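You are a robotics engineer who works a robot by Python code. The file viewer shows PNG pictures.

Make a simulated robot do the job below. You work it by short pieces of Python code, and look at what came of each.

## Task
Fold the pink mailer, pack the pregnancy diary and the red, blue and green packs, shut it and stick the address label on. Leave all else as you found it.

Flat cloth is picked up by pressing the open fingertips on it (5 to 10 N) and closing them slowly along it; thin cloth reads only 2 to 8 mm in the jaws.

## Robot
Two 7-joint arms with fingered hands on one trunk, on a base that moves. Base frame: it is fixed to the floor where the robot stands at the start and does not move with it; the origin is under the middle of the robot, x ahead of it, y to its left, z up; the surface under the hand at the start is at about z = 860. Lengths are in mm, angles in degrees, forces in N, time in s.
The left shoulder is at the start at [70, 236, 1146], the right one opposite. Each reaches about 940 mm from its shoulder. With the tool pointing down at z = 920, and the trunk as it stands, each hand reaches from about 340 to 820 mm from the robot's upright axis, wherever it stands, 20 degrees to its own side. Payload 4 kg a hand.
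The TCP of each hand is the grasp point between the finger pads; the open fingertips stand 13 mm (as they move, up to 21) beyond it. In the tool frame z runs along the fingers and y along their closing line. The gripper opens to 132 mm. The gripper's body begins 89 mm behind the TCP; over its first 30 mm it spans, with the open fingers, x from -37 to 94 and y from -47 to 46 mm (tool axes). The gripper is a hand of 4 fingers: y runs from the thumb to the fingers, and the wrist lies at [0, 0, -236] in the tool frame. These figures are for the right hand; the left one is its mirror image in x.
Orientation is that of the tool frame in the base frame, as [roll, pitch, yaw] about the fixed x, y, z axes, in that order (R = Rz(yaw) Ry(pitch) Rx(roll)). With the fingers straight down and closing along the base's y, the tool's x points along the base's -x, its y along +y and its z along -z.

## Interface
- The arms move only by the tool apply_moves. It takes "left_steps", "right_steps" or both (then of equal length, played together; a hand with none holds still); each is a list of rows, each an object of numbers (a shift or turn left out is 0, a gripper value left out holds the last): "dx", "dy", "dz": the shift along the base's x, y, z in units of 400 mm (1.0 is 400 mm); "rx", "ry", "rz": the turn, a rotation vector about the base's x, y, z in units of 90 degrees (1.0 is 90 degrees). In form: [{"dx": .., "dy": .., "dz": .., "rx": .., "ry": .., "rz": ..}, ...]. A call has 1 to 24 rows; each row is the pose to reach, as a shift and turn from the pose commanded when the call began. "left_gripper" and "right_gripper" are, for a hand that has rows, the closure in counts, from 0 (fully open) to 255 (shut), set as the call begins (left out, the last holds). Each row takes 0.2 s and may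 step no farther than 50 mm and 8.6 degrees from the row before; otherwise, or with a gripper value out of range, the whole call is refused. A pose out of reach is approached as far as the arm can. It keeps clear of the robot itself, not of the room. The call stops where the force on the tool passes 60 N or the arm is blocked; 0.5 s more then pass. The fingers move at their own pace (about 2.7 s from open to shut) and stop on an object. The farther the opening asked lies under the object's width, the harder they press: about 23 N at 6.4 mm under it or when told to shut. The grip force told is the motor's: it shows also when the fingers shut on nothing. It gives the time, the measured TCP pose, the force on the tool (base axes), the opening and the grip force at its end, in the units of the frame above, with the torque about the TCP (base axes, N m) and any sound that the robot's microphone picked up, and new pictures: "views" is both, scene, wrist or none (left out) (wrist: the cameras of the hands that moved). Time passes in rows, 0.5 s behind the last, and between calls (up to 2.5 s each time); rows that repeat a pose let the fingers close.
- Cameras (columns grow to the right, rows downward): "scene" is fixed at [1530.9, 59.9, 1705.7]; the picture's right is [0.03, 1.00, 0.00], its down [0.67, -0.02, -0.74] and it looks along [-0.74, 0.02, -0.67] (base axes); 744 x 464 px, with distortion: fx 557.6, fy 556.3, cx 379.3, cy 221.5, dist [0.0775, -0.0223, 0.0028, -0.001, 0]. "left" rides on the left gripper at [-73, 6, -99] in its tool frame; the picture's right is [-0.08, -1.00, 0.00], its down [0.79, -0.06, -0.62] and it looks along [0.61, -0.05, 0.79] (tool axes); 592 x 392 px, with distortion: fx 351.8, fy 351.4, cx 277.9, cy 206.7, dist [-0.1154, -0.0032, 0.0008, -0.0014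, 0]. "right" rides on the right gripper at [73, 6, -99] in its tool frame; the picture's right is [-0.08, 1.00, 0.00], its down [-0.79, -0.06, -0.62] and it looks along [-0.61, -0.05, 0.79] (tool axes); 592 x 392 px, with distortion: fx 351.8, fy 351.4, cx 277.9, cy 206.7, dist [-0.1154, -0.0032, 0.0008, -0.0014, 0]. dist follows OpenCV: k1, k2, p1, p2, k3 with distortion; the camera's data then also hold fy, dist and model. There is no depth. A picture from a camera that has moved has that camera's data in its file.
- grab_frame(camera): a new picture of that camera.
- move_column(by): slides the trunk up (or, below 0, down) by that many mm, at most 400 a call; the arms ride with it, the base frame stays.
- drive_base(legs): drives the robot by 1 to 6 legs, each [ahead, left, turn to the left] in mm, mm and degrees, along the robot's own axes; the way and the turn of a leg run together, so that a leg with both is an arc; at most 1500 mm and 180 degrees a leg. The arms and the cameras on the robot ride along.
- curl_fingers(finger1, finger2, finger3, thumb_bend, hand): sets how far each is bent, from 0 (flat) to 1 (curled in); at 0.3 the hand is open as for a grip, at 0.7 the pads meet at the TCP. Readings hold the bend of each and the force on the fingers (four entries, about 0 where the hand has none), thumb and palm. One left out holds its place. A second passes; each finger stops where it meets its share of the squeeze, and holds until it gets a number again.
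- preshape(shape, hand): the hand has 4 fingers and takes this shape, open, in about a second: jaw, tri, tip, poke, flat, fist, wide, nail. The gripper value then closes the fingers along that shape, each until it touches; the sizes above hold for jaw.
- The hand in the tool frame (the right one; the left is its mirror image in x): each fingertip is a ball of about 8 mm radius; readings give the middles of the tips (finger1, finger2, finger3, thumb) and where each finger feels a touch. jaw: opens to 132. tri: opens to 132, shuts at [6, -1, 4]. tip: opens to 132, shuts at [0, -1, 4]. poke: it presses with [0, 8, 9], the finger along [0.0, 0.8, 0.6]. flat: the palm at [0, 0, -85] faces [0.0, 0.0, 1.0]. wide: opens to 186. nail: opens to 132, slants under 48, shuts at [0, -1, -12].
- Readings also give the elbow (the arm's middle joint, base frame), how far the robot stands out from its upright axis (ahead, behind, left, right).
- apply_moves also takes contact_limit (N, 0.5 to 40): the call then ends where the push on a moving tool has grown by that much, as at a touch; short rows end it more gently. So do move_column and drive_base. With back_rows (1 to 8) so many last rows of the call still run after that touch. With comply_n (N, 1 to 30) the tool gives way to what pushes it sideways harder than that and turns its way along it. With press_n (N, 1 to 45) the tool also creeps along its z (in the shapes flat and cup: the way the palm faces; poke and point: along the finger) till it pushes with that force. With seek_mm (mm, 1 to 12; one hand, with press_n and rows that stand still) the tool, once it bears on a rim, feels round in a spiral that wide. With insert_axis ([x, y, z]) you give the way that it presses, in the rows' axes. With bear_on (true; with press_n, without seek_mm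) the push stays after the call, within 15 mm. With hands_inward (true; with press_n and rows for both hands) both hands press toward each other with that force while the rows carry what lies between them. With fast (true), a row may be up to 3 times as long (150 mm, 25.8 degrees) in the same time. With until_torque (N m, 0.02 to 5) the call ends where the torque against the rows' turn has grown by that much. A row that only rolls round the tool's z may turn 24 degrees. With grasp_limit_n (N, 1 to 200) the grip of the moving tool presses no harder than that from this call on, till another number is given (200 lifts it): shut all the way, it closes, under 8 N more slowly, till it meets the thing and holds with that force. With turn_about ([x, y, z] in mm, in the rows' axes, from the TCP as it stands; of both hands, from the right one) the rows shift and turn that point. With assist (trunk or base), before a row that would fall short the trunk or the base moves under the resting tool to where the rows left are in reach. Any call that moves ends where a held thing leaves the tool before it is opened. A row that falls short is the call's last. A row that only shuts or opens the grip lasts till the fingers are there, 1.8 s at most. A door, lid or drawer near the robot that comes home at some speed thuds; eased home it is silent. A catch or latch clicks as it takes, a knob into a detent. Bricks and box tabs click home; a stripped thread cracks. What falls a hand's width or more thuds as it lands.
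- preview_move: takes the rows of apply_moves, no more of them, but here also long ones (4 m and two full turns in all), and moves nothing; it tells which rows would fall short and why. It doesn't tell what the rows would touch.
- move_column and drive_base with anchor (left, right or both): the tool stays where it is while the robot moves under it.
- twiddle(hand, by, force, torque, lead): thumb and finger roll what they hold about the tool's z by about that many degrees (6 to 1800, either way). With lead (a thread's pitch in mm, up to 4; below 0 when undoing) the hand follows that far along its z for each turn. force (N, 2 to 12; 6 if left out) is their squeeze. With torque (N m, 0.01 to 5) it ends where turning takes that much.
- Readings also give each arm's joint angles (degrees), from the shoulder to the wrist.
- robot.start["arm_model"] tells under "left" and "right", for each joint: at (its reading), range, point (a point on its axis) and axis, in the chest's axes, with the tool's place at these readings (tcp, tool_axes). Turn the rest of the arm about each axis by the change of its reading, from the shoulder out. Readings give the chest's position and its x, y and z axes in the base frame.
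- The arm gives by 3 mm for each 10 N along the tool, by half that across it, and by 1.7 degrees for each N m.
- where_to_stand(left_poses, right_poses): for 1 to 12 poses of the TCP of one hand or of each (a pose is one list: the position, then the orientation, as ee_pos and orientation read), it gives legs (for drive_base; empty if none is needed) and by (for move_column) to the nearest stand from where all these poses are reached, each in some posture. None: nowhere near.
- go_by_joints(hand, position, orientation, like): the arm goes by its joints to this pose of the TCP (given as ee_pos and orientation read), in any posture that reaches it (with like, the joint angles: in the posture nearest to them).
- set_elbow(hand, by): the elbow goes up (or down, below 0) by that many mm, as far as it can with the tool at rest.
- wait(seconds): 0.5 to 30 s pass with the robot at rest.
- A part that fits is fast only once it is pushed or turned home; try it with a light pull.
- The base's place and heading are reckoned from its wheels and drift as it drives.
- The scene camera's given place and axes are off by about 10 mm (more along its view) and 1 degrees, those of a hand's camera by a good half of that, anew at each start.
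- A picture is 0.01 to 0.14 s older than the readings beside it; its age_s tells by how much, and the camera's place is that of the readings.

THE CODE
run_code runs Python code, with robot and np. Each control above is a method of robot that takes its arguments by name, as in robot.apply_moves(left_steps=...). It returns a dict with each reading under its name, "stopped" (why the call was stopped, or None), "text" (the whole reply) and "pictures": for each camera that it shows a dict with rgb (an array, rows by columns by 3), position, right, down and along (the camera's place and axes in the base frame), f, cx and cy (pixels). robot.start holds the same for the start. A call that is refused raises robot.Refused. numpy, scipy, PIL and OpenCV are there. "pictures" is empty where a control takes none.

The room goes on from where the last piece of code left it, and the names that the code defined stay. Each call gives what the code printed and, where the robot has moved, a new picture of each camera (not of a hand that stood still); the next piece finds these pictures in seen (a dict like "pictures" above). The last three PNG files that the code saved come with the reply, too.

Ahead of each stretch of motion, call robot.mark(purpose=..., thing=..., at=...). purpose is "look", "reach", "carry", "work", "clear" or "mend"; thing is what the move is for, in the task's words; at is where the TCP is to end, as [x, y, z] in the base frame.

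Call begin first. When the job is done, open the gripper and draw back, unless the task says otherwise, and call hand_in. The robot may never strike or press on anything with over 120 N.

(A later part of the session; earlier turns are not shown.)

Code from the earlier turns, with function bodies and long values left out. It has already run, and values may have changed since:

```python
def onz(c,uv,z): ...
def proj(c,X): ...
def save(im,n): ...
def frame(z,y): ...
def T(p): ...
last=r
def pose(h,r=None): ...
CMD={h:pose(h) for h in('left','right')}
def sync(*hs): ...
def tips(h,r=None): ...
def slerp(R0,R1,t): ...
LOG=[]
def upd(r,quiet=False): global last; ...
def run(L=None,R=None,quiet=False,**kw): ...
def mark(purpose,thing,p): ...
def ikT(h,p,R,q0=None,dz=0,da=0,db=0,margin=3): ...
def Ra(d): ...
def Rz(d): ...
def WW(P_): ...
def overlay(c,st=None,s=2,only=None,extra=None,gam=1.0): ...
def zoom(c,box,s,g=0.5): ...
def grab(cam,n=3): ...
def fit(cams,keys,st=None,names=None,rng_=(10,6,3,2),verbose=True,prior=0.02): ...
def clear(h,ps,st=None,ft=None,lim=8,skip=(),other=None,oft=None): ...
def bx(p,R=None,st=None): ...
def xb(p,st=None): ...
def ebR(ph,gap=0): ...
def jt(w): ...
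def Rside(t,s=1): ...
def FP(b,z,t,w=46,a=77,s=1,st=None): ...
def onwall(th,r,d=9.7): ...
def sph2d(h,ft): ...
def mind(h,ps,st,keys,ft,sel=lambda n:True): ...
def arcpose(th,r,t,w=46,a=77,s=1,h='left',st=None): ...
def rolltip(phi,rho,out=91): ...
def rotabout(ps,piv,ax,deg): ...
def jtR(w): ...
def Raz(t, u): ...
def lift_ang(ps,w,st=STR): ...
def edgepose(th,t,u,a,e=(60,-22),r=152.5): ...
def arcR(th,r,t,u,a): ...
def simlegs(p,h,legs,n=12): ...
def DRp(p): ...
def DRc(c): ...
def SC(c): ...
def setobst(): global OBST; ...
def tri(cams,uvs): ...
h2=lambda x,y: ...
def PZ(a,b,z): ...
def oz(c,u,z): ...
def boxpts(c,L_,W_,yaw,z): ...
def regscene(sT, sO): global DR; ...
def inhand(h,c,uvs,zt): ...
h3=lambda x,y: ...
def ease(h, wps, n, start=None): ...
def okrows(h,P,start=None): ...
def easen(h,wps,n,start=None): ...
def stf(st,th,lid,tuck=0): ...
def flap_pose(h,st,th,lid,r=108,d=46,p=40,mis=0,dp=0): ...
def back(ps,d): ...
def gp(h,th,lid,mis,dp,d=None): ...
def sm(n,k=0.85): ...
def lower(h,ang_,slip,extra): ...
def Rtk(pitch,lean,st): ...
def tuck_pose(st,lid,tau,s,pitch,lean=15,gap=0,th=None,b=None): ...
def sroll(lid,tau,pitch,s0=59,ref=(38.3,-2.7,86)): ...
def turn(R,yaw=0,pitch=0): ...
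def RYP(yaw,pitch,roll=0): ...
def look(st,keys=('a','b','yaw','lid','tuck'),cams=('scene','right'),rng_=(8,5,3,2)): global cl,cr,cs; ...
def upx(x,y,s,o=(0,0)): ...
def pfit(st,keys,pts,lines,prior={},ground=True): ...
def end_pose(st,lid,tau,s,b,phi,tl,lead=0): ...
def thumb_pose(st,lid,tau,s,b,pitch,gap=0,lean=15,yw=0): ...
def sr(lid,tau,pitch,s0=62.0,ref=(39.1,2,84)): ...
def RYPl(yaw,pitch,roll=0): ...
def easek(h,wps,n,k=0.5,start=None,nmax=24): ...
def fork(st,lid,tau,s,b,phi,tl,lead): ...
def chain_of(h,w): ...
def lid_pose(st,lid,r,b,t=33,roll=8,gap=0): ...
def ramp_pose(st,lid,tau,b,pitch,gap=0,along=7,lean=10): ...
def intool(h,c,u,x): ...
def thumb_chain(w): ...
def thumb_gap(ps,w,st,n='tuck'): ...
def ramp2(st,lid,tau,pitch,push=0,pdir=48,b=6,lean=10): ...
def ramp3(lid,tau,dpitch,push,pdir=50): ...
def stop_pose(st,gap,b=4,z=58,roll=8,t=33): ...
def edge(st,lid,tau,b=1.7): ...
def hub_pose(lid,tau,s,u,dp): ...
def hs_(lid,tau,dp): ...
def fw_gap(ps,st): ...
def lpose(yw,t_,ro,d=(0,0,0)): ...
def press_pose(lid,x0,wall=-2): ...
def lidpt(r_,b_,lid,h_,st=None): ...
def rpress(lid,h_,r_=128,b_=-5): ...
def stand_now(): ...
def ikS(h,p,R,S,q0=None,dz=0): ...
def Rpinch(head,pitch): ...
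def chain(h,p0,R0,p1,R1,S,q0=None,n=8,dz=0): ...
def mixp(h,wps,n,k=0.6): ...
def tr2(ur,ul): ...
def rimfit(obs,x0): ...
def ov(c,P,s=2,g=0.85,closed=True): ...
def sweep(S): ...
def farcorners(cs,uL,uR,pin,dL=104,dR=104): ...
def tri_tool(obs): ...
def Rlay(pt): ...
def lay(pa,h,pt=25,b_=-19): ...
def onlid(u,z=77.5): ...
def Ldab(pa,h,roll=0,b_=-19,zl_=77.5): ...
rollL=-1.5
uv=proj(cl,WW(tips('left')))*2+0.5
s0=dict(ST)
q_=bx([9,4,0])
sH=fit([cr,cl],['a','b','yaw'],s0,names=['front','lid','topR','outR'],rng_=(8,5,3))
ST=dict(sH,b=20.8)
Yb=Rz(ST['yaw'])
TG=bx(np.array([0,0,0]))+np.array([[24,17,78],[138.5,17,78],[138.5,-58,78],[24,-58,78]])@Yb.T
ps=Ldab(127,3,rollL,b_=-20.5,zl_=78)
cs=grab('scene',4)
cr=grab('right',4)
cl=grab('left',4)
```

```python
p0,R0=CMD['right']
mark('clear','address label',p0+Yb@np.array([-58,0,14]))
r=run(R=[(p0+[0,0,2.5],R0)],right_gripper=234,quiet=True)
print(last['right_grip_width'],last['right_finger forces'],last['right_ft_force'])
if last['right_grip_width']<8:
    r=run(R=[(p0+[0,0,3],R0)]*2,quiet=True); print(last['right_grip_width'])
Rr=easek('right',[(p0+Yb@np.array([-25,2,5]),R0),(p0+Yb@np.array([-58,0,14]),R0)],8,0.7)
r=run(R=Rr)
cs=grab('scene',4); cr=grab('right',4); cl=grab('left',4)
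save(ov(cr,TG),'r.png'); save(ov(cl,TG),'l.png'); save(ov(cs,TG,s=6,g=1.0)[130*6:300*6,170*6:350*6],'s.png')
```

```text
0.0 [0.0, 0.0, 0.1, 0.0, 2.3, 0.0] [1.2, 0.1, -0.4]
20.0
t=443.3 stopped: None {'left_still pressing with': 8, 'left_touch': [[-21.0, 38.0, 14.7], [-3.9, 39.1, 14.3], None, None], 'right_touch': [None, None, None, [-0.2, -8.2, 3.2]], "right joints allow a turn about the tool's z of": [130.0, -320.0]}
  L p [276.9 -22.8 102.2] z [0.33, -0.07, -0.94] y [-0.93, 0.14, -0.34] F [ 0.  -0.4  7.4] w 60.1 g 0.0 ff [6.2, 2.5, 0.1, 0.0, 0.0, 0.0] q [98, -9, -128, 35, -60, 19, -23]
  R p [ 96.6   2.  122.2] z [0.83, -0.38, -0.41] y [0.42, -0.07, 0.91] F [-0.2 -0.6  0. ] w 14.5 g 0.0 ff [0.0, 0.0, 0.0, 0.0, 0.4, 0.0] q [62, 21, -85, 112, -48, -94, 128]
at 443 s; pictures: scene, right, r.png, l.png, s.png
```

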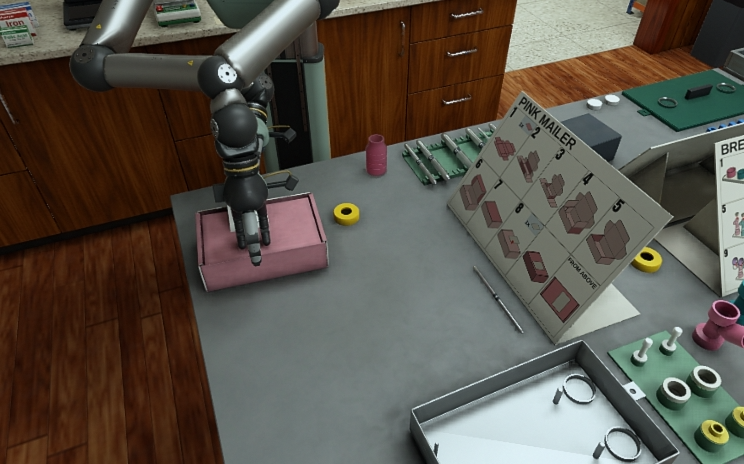

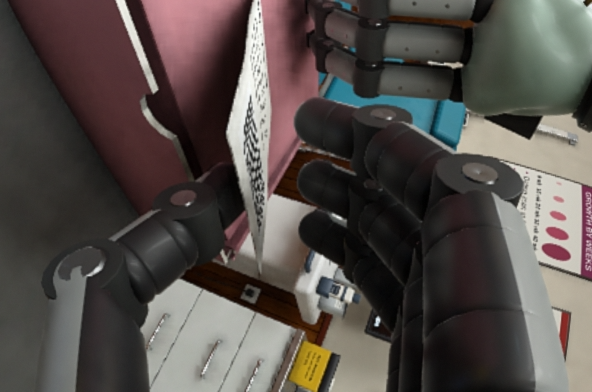

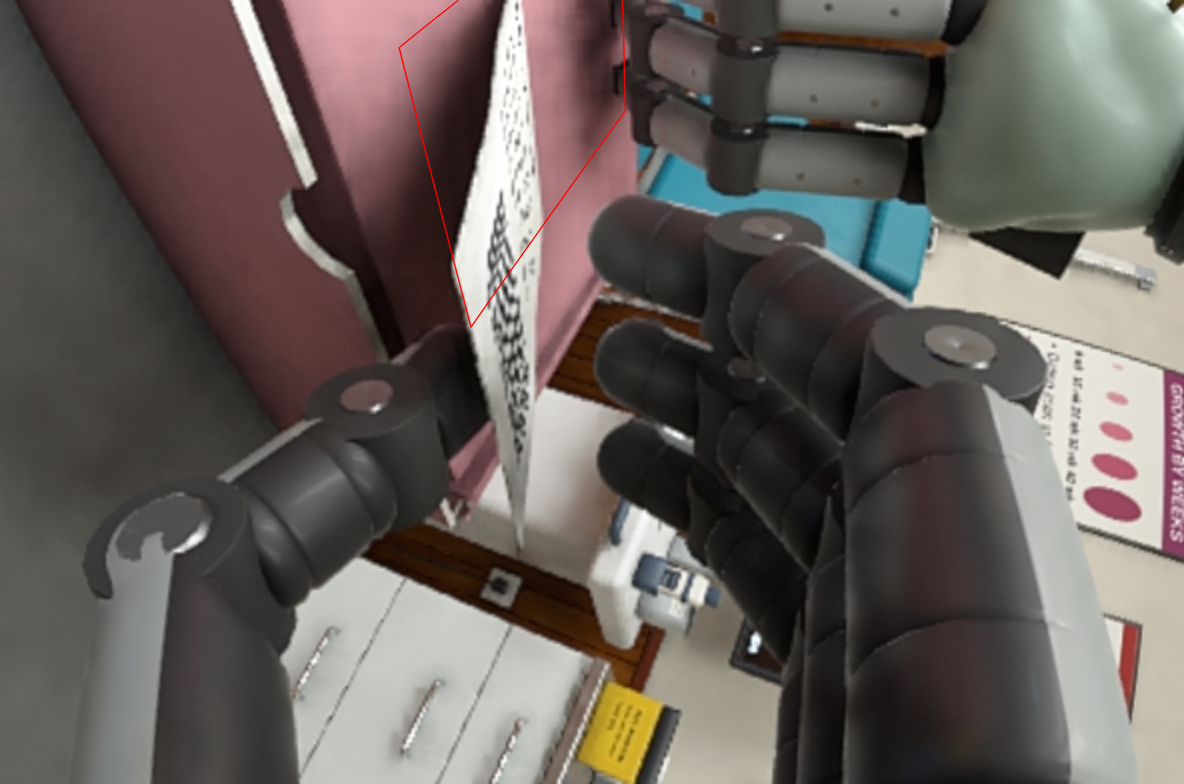

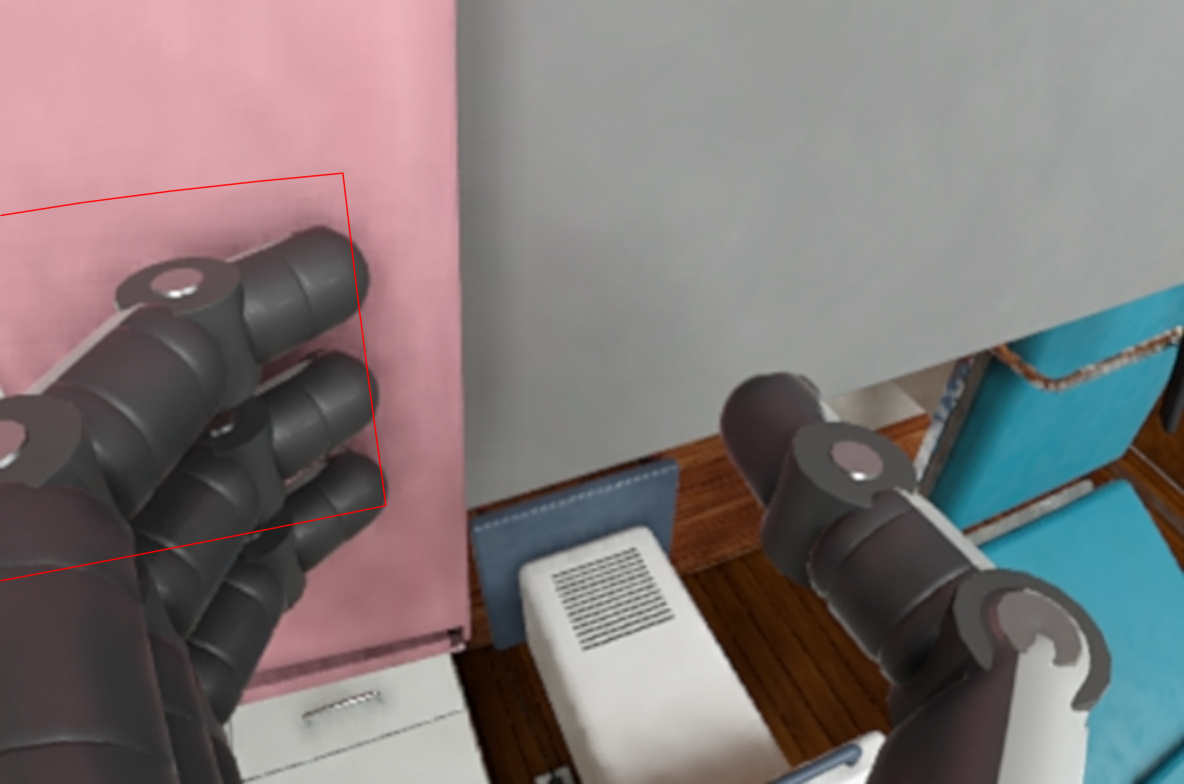

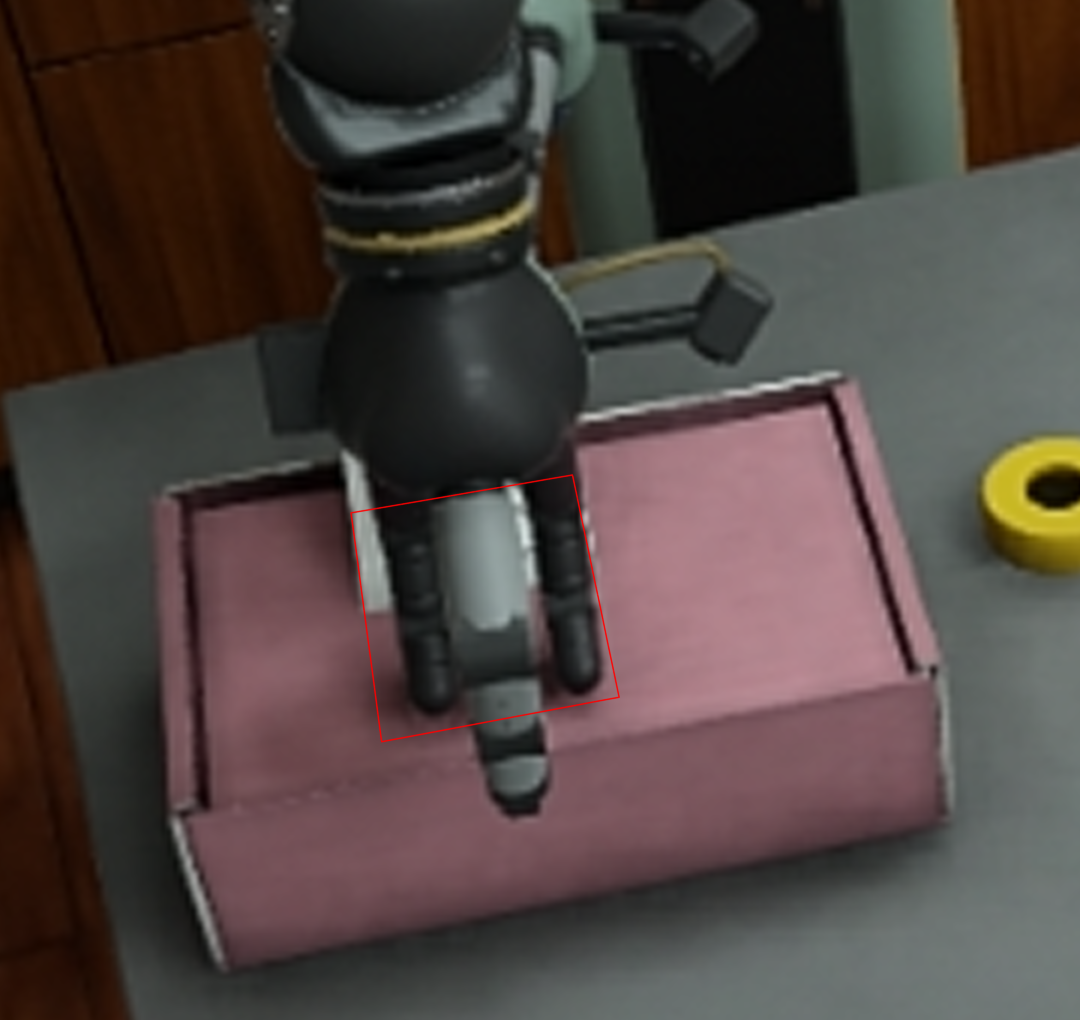

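```python
cr=grab('right',10); cs=grab('scene',8)
save(zoom(cr,(160,90,330,300),7,0.55),'r.png'); save(zoom(cs,(205,170,290,260),12,0.8),'s.png')
print(last['text'])
for l in LOG[-5:]: print(l['t'],l['right_ft_force'],l['right_finger forces'],l['right_fingertips'],l.get('right_touch'),'|',l['left_ft_force'],l['left_finger forces'],l.get('left_touch'))
```

```text
t: 443.3
left_ee_pos: [773.9, -154.9, 962.2]
left_orientation: [-160.2, -1.3, -77.7]
left_ft_force: [0.2, -0.4, 7.4]
left_still pressing with: 8
left_moment: [0.08, 0.32, -0.07]
left_grip_width: 60.1
left_grip_force: 0.0
left_shape: jaw
left_bend: [0.52, 0.52, 0.52, 0.52]
left_finger forces: [6.2, 2.5, 0.1, 0.0, 0.0, 0.0]
left_fingertips: [[-23.4, 38.1, 5.1], [-0.4, 37.6, 5.2], [22.3, 38.9, 5.3], [0.0, -40.5, 3.1]]
left_touch: [[-21.0, 38.0, 14.7], [-3.9, 39.1, 14.3], -, -]
left_joint angles: [97.5, -9.3, -128.5, 35.4, -60.1, 18.7, -22.6]
left_elbow: [413.2, -34.0, 1306.3]
right_ee_pos: [596.8, -196.6, 982.2]
right_orientation: [114.2, 6.0, 89.0]
right_ft_force: [0.0, -0.6, 0.0]
right_moment: [-0.01, 0.0, 0.01]
right_grip_width: 14.5
right_grip_force: 0.0
right_shape: wide
right_bend: [0.65, 0.65, 0.65, 0.65]
right_finger forces: [0.0, 0.0, 0.0, 0.0, 0.4, 0.0]
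right_fingertips: [[23.5, 16.4, 4.8], [0.5, 16.1, 6.8], [-23.0, 14.3, 4.8], [-0.5, -16.9, 3.4]]
right_touch: [-, -, -, [-0.2, -8.2, 3.2]]
right_joint angles: [61.5, 20.8, -85.2, 111.5, -48.5, -93.8, 128.4]
right_elbow: [363.1, -519.2, 1121.8]
right joints allow a turn about the tool's z of: [130.0, -320.0]
trunk travel left (down, up): [-759.0, 181.0]
robot x, y, heading: [0.6, -177.8, -1.4]
stands out: [826.0, 288.0, 301.0, 391.0]
chest position: [6.5, -180.4, 1279.6]
chest axes: [[0.9997, -0.025, -0.0031], [0.025, 0.9997, 0.0005], [0.0031, -0.0006, 1.0]]
437.0 [-0.5, 0.7, 0.3] [0.0, 5.7, 0.2, 0.1, 6.2, 0.0] [[23.1, 3.1, 2.8], [0.3, 6.5, 4.3], [-23.0, 1.7, 2.8], [-0.2, -7.7, 4.2]] [None, [-0.7, 0.9, 4.3], None, [-0.6, 0.4, 4.6]] | [0.8, -0.4, 0.3] [0.1, 0.0, 0.1, 0.1, 0.0, 0.1] None
438.3 [0.5, 0.5, -1.0] [0.0, 5.5, 0.1, 0.0, 6.4, 0.0] [[23.1, 3.1, 2.8], [-0.2, 7.2, 4.3], [-23.0, 1.7, 2.8], [-0.2, -7.7, 4.2]] [None, [0.0, 0.8, 4.0], None, [-0.2, -0.3, 4.2]] | [-0.5, 0.2, 6.0] [3.5, 1.5, 0.9, 0.0, 0.0, 0.0] [[-24.7, 37.5, 14.0], [-2.1, 36.7, 14.6], [18.3, 38.0, 13.5], None]
439.0 [1.2, 0.1, -0.4] [0.0, 0.0, 0.1, 0.0, 2.3, 0.0] [[23.0, 4.1, 3.3], [-0.1, 8.8, 5.5], [-23.0, 2.2, 3.1], [0.9, -8.6, 3.4]] [None, None, None, [0.3, -1.5, 4.9]] | [-0.8, -1.3, 10.3] [5.0, 4.2, 0.1, 0.0, 0.0, 0.0] [[-25.0, 37.3, 15.0], [-0.8, 39.0, 14.2], None, None]
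440.1 [1.3, 0.3, 0.1] [0.0, 0.1, 0.0, 0.1, 0.5, 0.1] [[23.5, 16.4, 4.8], [0.5, 16.1, 6.8], [-23.0, 14.3, 4.8], [-0.4, -21.0, 2.9]] [None, None, None, [-0.3, -12.4, 1.5]] | [0.1, -0.9, 8.8] [7.3, 2.0, 0.0, 0.0, 0.0, 0.0] [[-24.6, 38.7, 13.2], [-2.0, 40.4, 14.6], None, None]
443.3 [0.0, -0.6, 0.0] [0.0, 0.0, 0.0, 0.0, 0.4, 0.0] [[23.5, 16.4, 4.8], [0.5, 16.1, 6.8], [-23.0, 14.3, 4.8], [-0.5, -16.9, 3.4]] [None, None, None, [-0.2, -8.2, 3.2]] | [0.2, -0.4, 7.4] [6.2, 2.5, 0.1, 0.0, 0.0, 0.0] [[-21.0, 38.0, 14.7], [-3.9, 39.1, 14.3], None, None]
at 443 s; pictures: r.png, s.png
```

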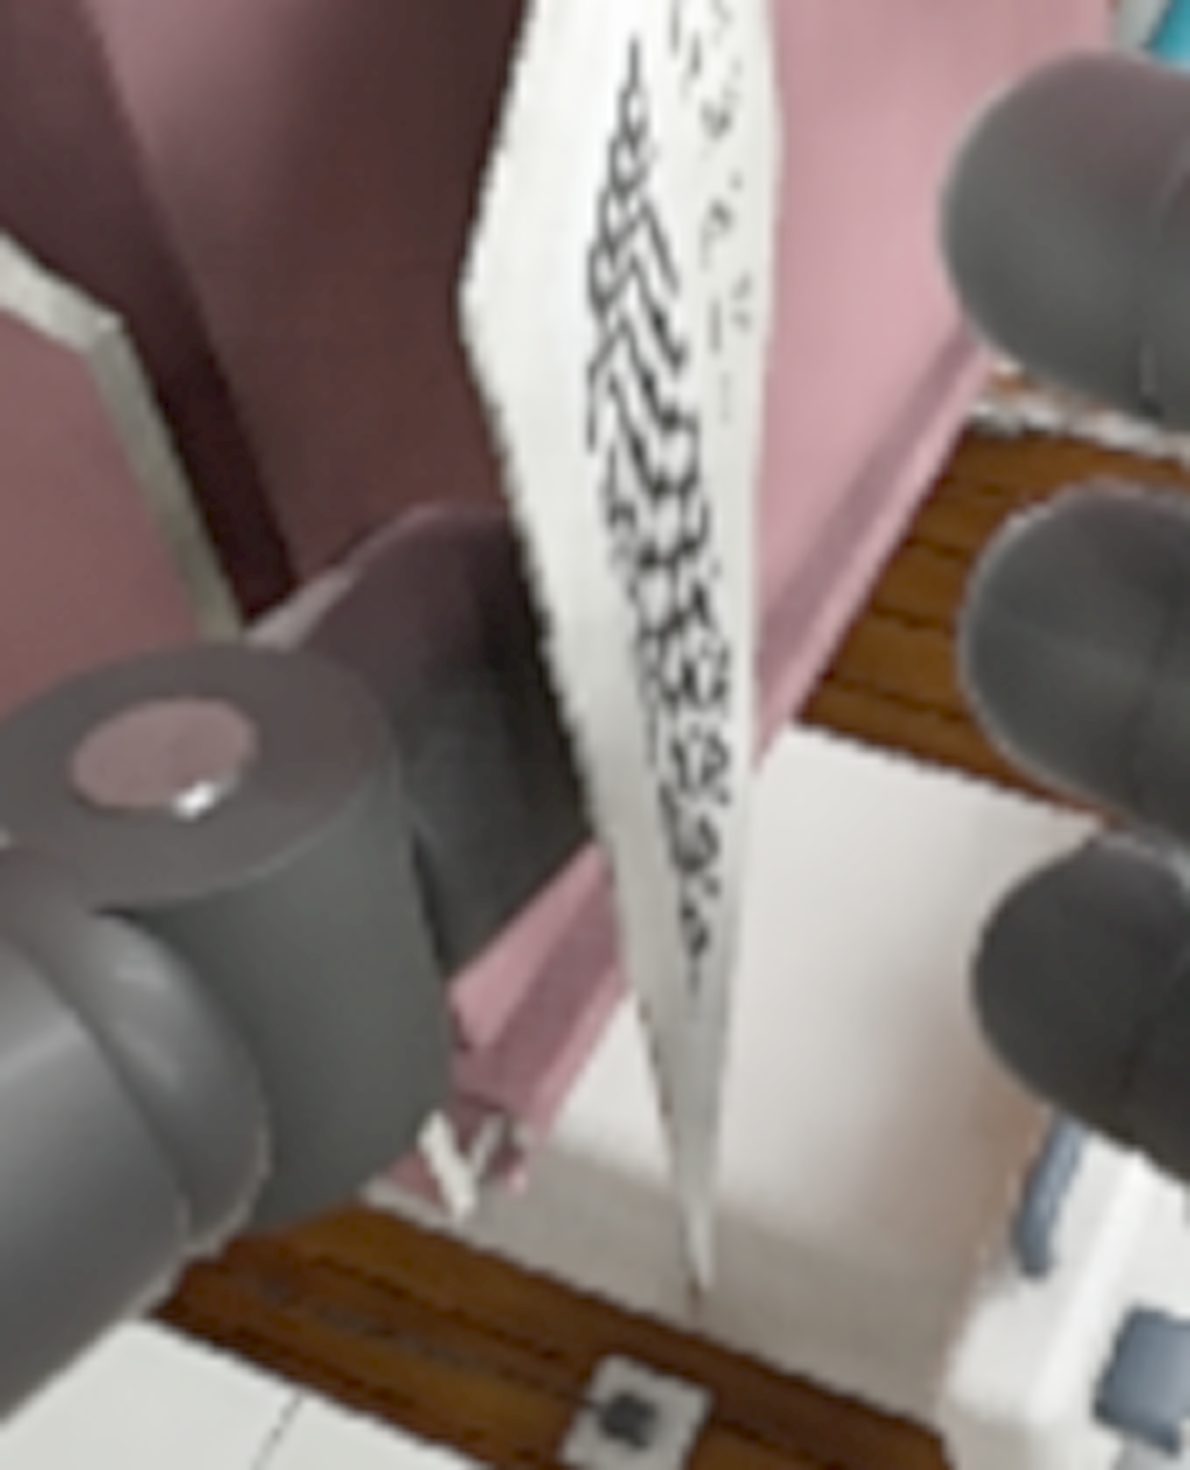

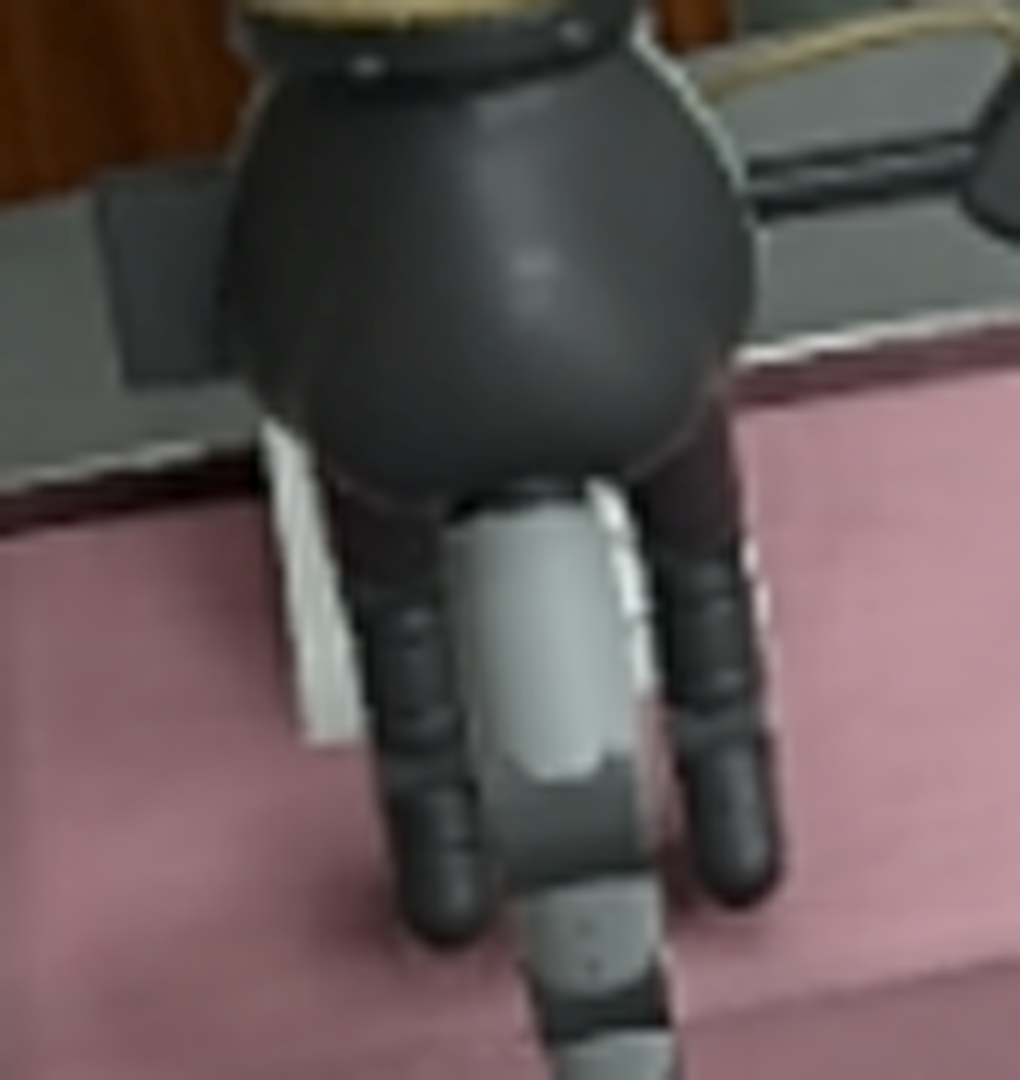

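```python
for l in LOG:
    for h in('left','right'):
        if l[h+'_grip_width']>150: print(h,l['t'],l[h+'_grip_width'],l[h+'_fingertips'],l[h+'_bend']); break
    else: continue
    if l[h+'_grip_width']>184: break
print(sorted({(round(l['left_grip_width']/10)*10,tuple(np.round(np.array(l['left_fingertips'])[1,1:]/2)*2)) for l in LOG if l['left_shape']=='jaw'})[::3])
def onlid(u,z=77.5): return xb(T(onz(cs,upx(*u,6,(170,130)),860+z)[0])).round(1)
print('far right corner',onlid((361,613)),'left',onlid((596,560)))
p,R=pose('right'); print('thumb contact',xb(p+R@np.array(last['right_touch'][3])).round(1),'TCP',xb(p).round(1))
FW=np.array([[-23,101,-13],[0,101,-13],[23,101,-13],[0,-103,-14.]])
def Lpad(pa,h,tl=30,roll=0,b_=-20.5,zl_=77,F_=None):
    F_=FW if F_ is None else F_; t_=np.radians(tl); R_=Yb@Ra(roll)@frame([np.sin(t_),0,-np.cos(t_)],[-np.cos(t_),0,-np.sin(t_)]); return bx([pa,b_,zl_+8.6+h])-R_@F_[:3].mean(0),R_
RF=(bx([43.4,-17,108.5]),CMD['right'][1])
for tl in(25,30,35):
    for pa in(130,105,85):
        ps=Lpad(pa,0,tl); q,e,_,_=ikT('left',*ps); print(tl,pa,np.round(q).astype(int).tolist(),round(e,1),clear('left',ps,ST,ft=FW,lim=25,other=RF,skip=('lid',)))
print(clear('right',RF,ST,lim=12))
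```

```text
right 121.9 184.1 [[23.5, 101.8, -11.1], [0.0, 101.0, -11.9], [-22.9, 101.2, -11.8], [0.5, -99.9, -14.3]] [0.02, 0.03, 0.03, 0.0]
[(0, (np.float64(4.0), np.float64(6.0))), (0, (np.float64(8.0), np.float64(4.0))), (10, (np.float64(12.0), np.float64(2.0))), (40, (np.float64(26.0), np.float64(4.0))), (50, (np.float64(32.0), np.float64(4.0))), (50, (np.float64(36.0), np.float64(6.0))), (60, (np.float64(38.0), np.float64(4.0))), (70, (np.float64(46.0), np.float64(4.0))), (100, (np.float64(56.0), np.float64(4.0))), (110, (np.float64(62.0), np.float64(6.0))), (130, (np.float64(72.0), np.float64(4.0)))]
far right corner [ 75.6 -59.   77.5] left [70.  18.9 77.5]
thumb contact [-17.4 -22.6 113.5] TCP [-16.7 -21.6 122.2]
25 130 [96, -13, -144, 27, -50, 28, -16] 18.4 back/f1.tip:18.7 back/f2.tip:18.7 back/f3.tip:18.7 back/f1:22.6 back/f2:22.6 back/f3:22.6
25 105 [93, -17, -142, 18, -56, 28, -24] 0.2 other/f1:19.2 other/f2:23.0
25 85 [98, -10, -130, 35, -59, 15, -22] 0.0 other/f1:-0.7 other/f2:3.1 other/f3:11.2 other/f1.tip:14.5 other/f2.tip:17.9 other/f3.tip:24.4
30 130 [92, -17, -143, 17, -53, 25, -23] 0.2 back/f1.tip:18.7 back/f2.tip:18.7 back/f3.tip:18.7 back/f1:23.2 back/f2:23.2 back/f3:23.2
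30 105 [98, -9, -129, 37, -57, 9, -21] 0.1 other/f1:16.6 other/f2:20.3
30 85 [100, -5, -125, 47, -59, 4, -18] 0.0 other/f1:-3.3 other/f2:0.5 other/f3:8.7 other/f1.tip:14.5 other/f2.tip:17.9 other/f3.tip:24.4
35 130 [98, -9, -130, 37, -54, 5, -20] 0.0 back/f1.tip:18.7 back/f2.tip:18.7 back/f3.tip:18.7 back/f1:23.8 back/f2:23.8 back/f3:23.8
35 105 [100, -5, -125, 48, -57, -2, -17] 0.0 other/f1:14.0 other/f2:17.8 other/f3:24.2
35 85 [102, -3, -123, 55, -59, -6, -14] 0.0 other/f1:-5.9 other/f2:-2.0 other/f3:6.0 other/f1.tip:14.5 other/f2.tip:17.9 other/f3.tip:24.4
front/thumb:-6.8 lid/thumb:-4.0 tuck/thumb:-3.3 lid/thumb.tip:7.0
at 443 s; pictures: none, as the robot has not moved
```

```python
FW=np.array([[-23.3,101.3,-11.6],[0,101.3,-11.6],[23.3,101.3,-11.6],[0,-100,-14.3]])
sync('left'); pl,Rl=CMD['left']; R0=CMD['right'][1]
LH=Lpad(110,24,30,-0.5)
L=easek('left',[(pl+Yb@np.array([12,0,22]),slerp(Rl,LH[1],0.4)),LH],7,0.6)
RF=(bx([44.6,-19.8,110.]),R0)
Rr=[CMD['right']]*2+easek('right',[(bx([0,-21,129.]),R0),(bx([38,-20,126.]),R0),RF],12,0.8)
print(xb(pl).round(0),xb(LH[0]).round(0),[clear('left',x_,ST,ft=jt(60+18*min(i,4)),lim=2) for i,x_ in enumerate(L)])
mark('mend','address label: back to its place on the lid',RF[0])
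r=run(L=L,R=Rr,left_gripper=0)
cs=grab('scene',6); cr=grab('right',4); cl=grab('left',4)
save(ov(cr,TG),'r.png'); save(ov(cl,TG),'l.png'); save(ov(cs,TG,s=6,g=1.0)[130*6:300*6,170*6:350*6],'s.png')
```

```text
[165. -19. 102.] [204. -20. 150.] ['lid/f1.tip:1.7', '', '', '', '', '', '']
t=447.4 stopped: None {'right_touch': [None, None, None, [-0.4, -8.0, 2.9]], "left joints allow a turn about the tool's z of": [160.0, -360.0], "right joints allow a turn about the tool's z of": [190.0, -220.0]}
  L p [314.  -31.8 146.3] z [0.5, -0.09, -0.86] y [-0.85, 0.13, -0.5] F [ 0.  -0.8 -0.1] w 132.2 g 0.0 ff [0.0, 0.0, 0.1, 0.0, 0.0, 0.0] q [100, -8, -124, 38, -60, 7, -23]
  R p [157.6  -5.3 109.4] z [0.83, -0.38, -0.41] y [0.42, -0.07, 0.91] F [ 0.1 -0.1 -0.4] w 13.4 g 0.1 ff [0.0, 0.0, 0.0, 0.0, 0.4, 0.0] q [72, 16, -96, 99, -42, -83, 132]
at 447 s; pictures: scene, right, left, r.png, l.png, s.png
```

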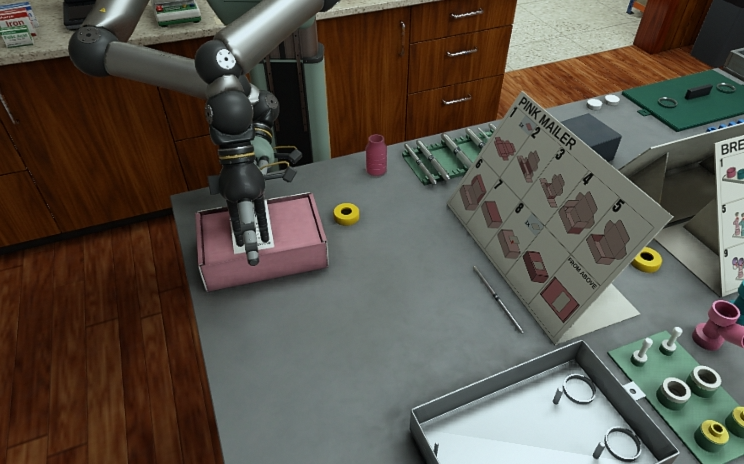

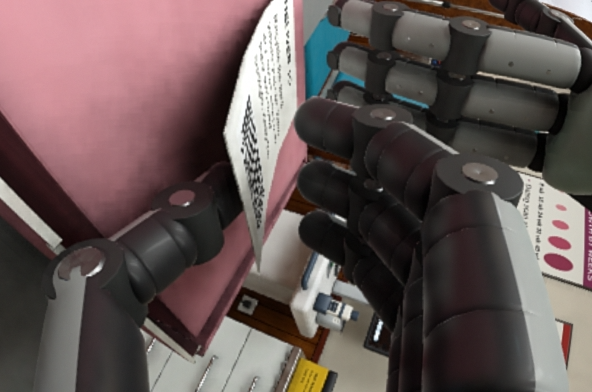

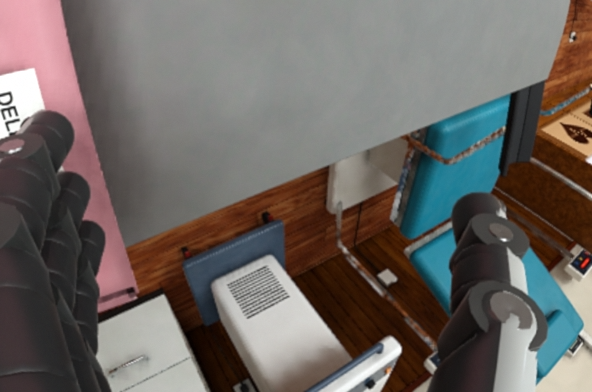

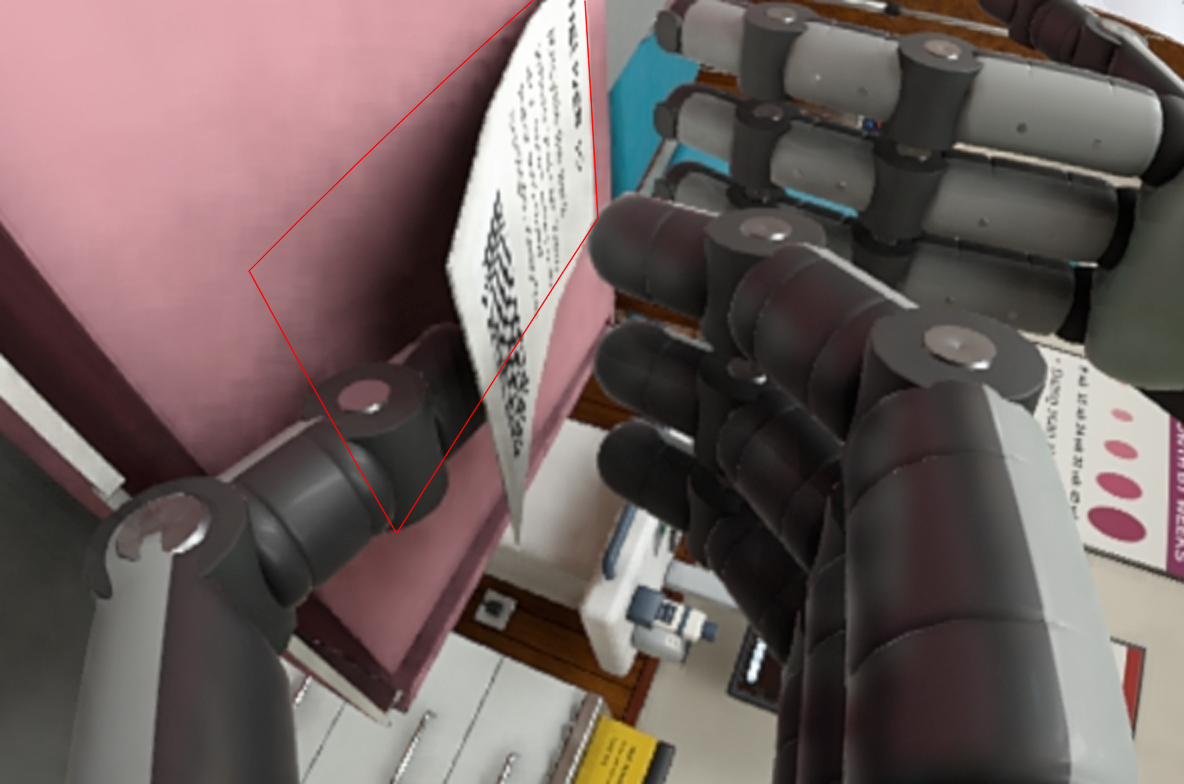

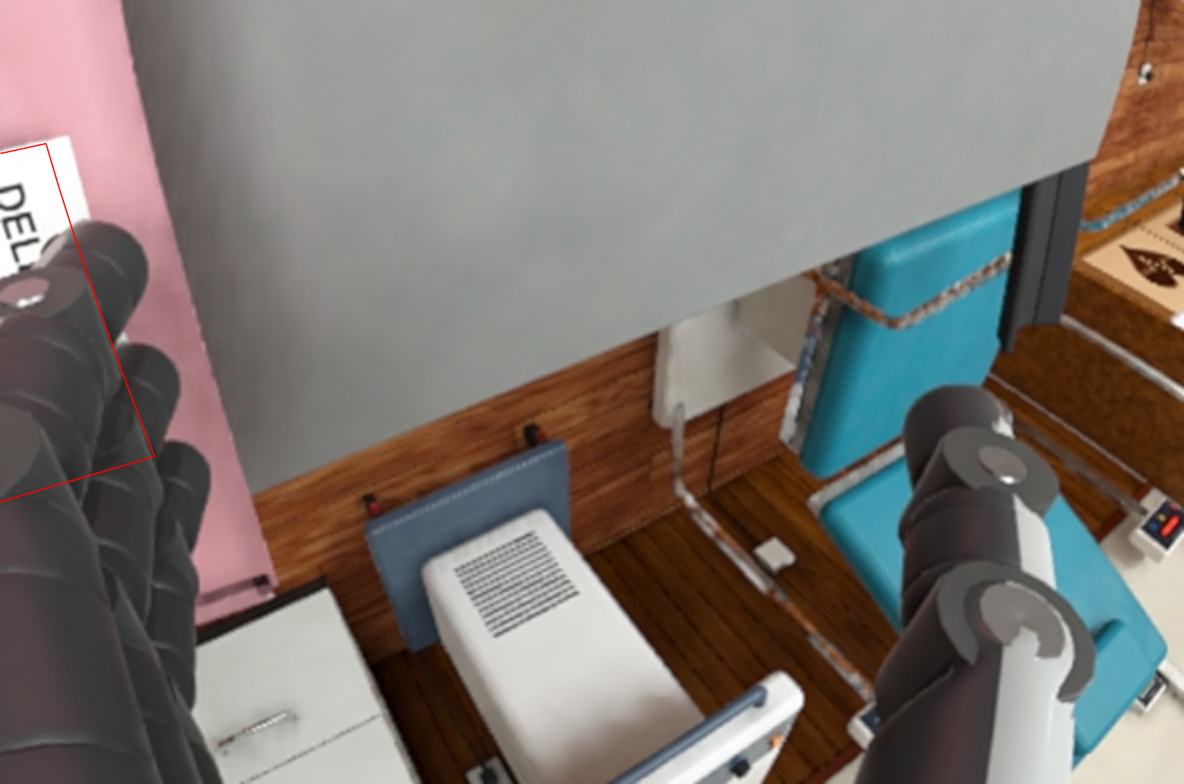

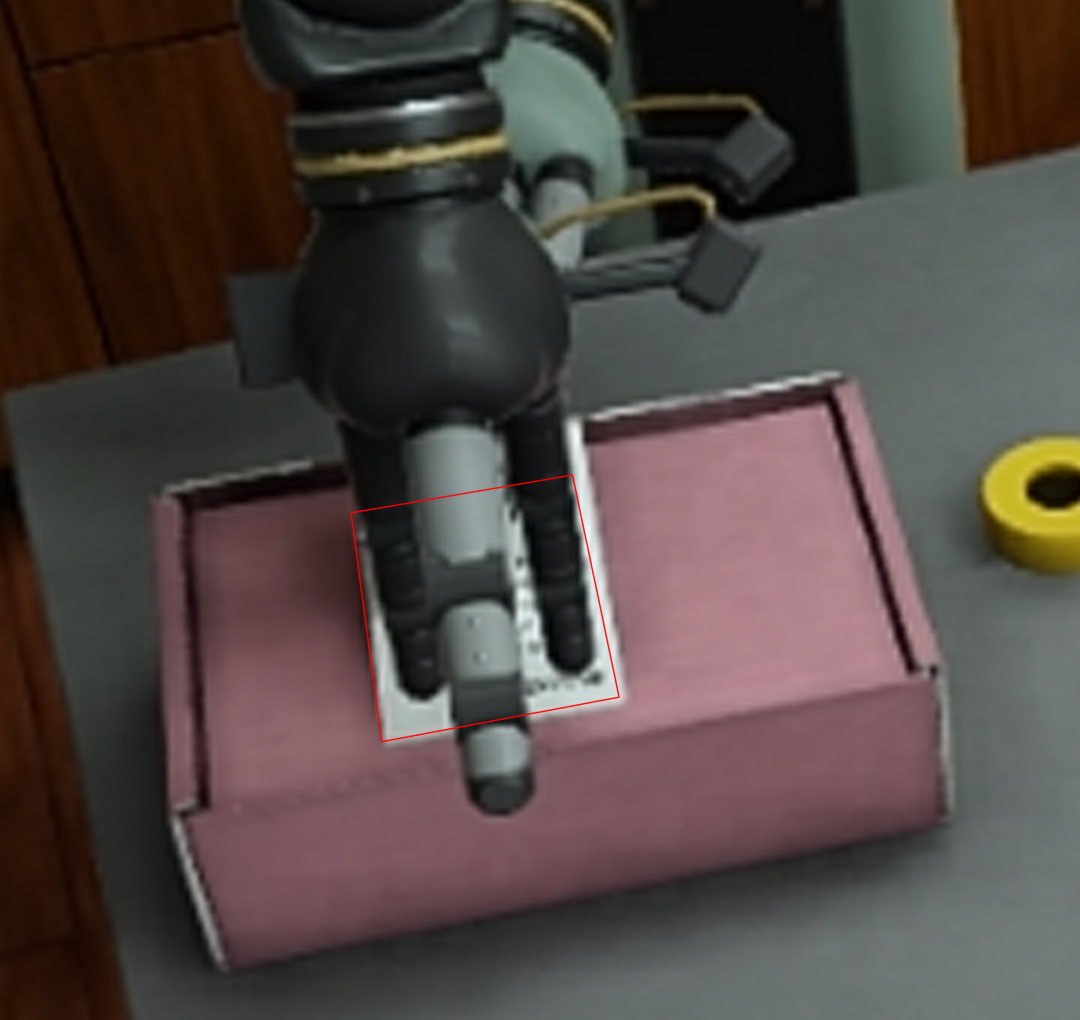

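```python
mark('work','address label: press it on the lid',Lpad(104,0)[0])
r=upd(robot.preshape(shape='wide',hand='left'),True); FW=np.array(last['left_fingertips']); print(FW.tolist(),xb(tips('left')).round(1).tolist())
tp_=xb(tips('left'))[:3]; meas=np.degrees(np.arctan(np.polyfit(tp_[:,1],tp_[:,2],1)[0])); rollL=-0.5-meas; print(meas,rollL)
ps=Lpad(102,3,30,rollL,b_=-20); print(clear('left',ps,ST,lim=20,other=CMD['right'],skip=('lid',)))
r=run(L=easek('left',[ps],5,0.6),quiet=True); print(xb(tips('left')).round(1).tolist(),last['left_finger forces'])
r=run(L=[ps]*5,press_n=12,bear_on=True)
cs=grab('scene',6); cr=grab('right',4)
save(ov(cr,TG),'r.png'); save(ov(cs,TG,s=6,g=1.0)[130*6:300*6,170*6:350*6],'s.png'); print(xb(tips('left')).round(1).tolist(),last['left_fingertips'])
```

```text
[[-23.7, 98.7, -11.2], [0.4, 100.3, -11.5], [23.6, 101.9, -12.0], [0.2, -101.3, -14.5]] [[112.6, 1.5, 105.8], [110.9, -22.6, 105.5], [109.2, -45.8, 105.4], [283.5, -22.0, 209.8]]
0.5201836844717473 -1.0201836844717473
other/f1:12.7 other/f2:17.0
[[100.0, 2.1, 84.4], [98.0, -21.1, 84.9], [100.1, -44.2, 84.8], [274.6, -19.6, 190.2]] [0.1, 0.1, 0.0, 0.0, 0.0, 0.0]
t=451.4 stopped: None {'left_mean force': [-0.34, -0.37, 7.03], 'left_still pressing with': 12, 'left_touch': [[-27.2, 111.6, -11.9], [-1.1, 108.1, -7.6], None, None], 'right_mean force': [1.1, 0.77, -1.17], 'right_touch': [None, None, None, [0.4, -10.7, 6.5]], "left joints allow a turn about the tool's z of": [160.0, -360.0]}
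  L p [307.8 -29.  120. ] z [0.47, -0.09, -0.88] y [-0.87, 0.12, -0.48] F [-1.6 -0.7  9. ] w 185.8 g 0.1 ff [8.0, 0.7, 0.1, 0.0, 0.1, 0.0] q [97, -8, -125, 37, -59, 7, -24]
  R p [156.7  -4.1 108.5] z [0.83, -0.38, -0.41] y [0.41, -0.07, 0.91] F [ 1.9  0.8 -1. ] w 15.6 g 0.0 ff [0.0, 0.0, 0.0, 0.0, 0.2, 0.0] q [72, 16, -96, 99, -42, -83, 132]
[[99.7, 2.4, 82.7], [99.2, -21.1, 82.4], [99.3, -44.8, 82.6], [278.6, -19.2, 182.7]] [[-23.4, 102.9, -14.1], [0.0, 103.7, -13.7], [23.7, 103.7, -13.4], [0.0, -101.9, -15.9]]
at 451 s; pictures: scene, left, r.png, s.png
```

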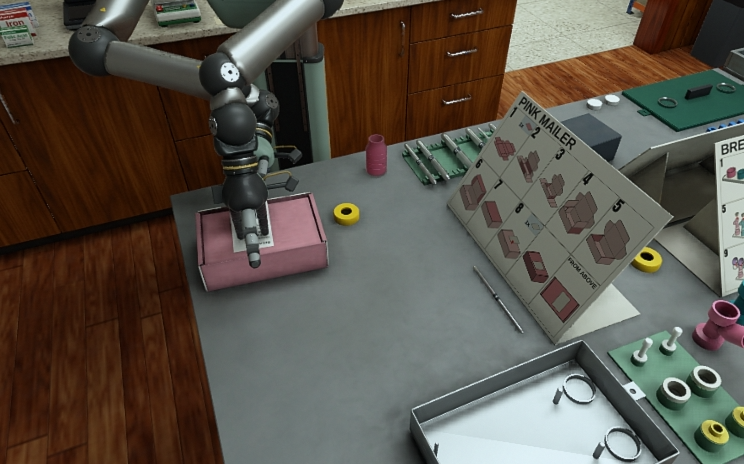

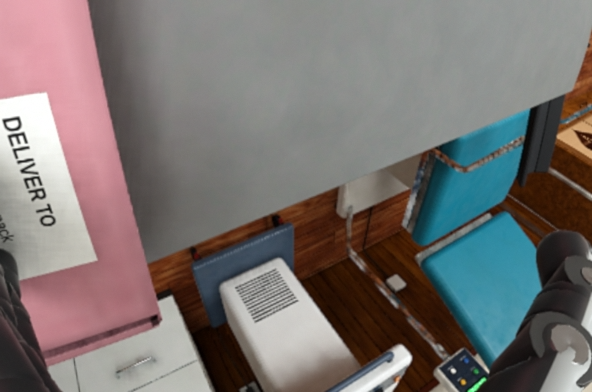

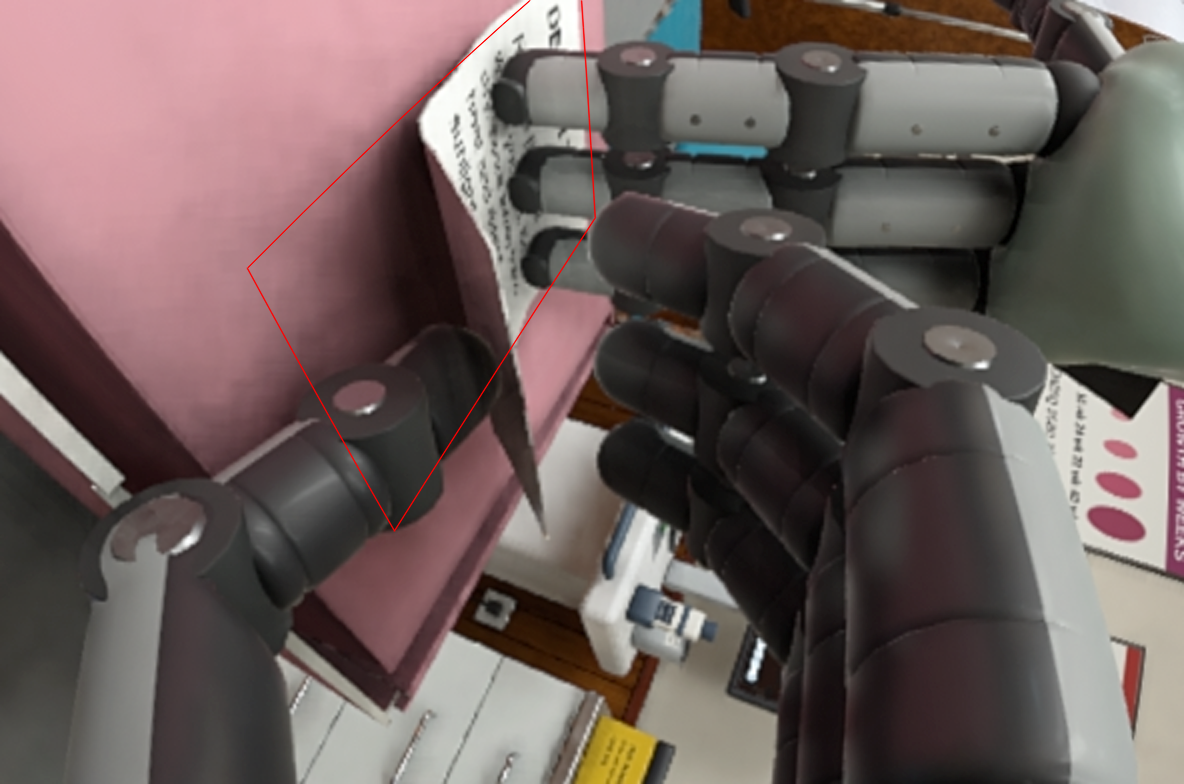

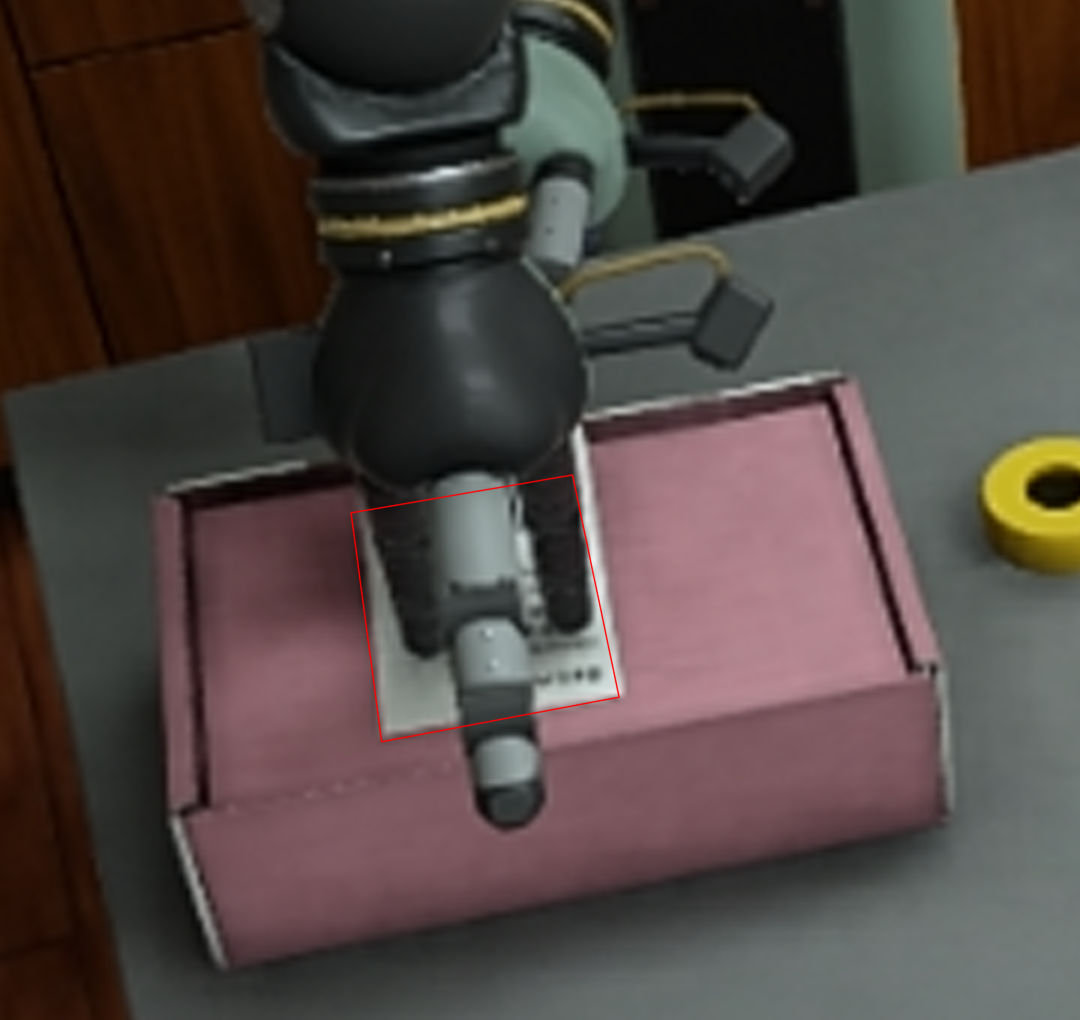

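```python
sync('left'); pl,Rl=CMD['left']; piv=tips('left')[1]
L=[rotabout((pl,Rl),piv,Yb@[1,0,0],1.6*s) for s in(0.35,0.7,1,1,1)]
mark('work','address label: press it on the lid',L[-1][0])
r=run(L=L,press_n=16,bear_on=True)
cr=grab('right',4); cl=grab('left',4)
save(ov(cr,TG),'r.png'); save(ov(cl,TG),'l.png'); print(xb(tips('left')).round(1).tolist(),last['left_fingertips'])
```

```text
t=452.9 stopped: None {'left_mean force': [-3.6, -0.62, 13.64], 'left_still pressing with': 16, 'left_touch': [[-22.9, 107.7, -8.6], [0.2, 106.6, -7.7], [23.0, 107.9, -8.6], None], 'right_mean force': [-0.13, 0.25, 0.09], "left joints allow a turn about the tool's z of": [160.0, -360.0]}
  L p [309.  -29.1 117. ] z [0.46, -0.06, -0.89] y [-0.88, 0.13, -0.46] F [-4.3  1.  14.8] w 184.7 g 0.1 ff [6.6, 2.6, 5.8, 0.1, 0.0, 0.1] q [95, -12, -127, 29, -60, 12, -26]
  R p [157.1  -4.3 110. ] z [0.83, -0.38, -0.41] y [0.41, -0.07, 0.91] F [-0.5 -0.9  0.4] w 13.9 g 0.0 ff [0.1, 0.0, 0.0, 0.1, 0.0, 0.0] q [72, 16, -96, 99, -42, -83, 132]
[[102.6, 3.1, 81.7], [102.9, -20.0, 81.0], [103.1, -43.2, 81.1], [281.1, -20.3, 178.0]] [[-23.6, 100.9, -12.4], [-0.5, 100.9, -11.7], [22.7, 100.7, -11.9], [0.0, -101.9, -15.9]]
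at 453 s; pictures: scene, r.png, l.png
```

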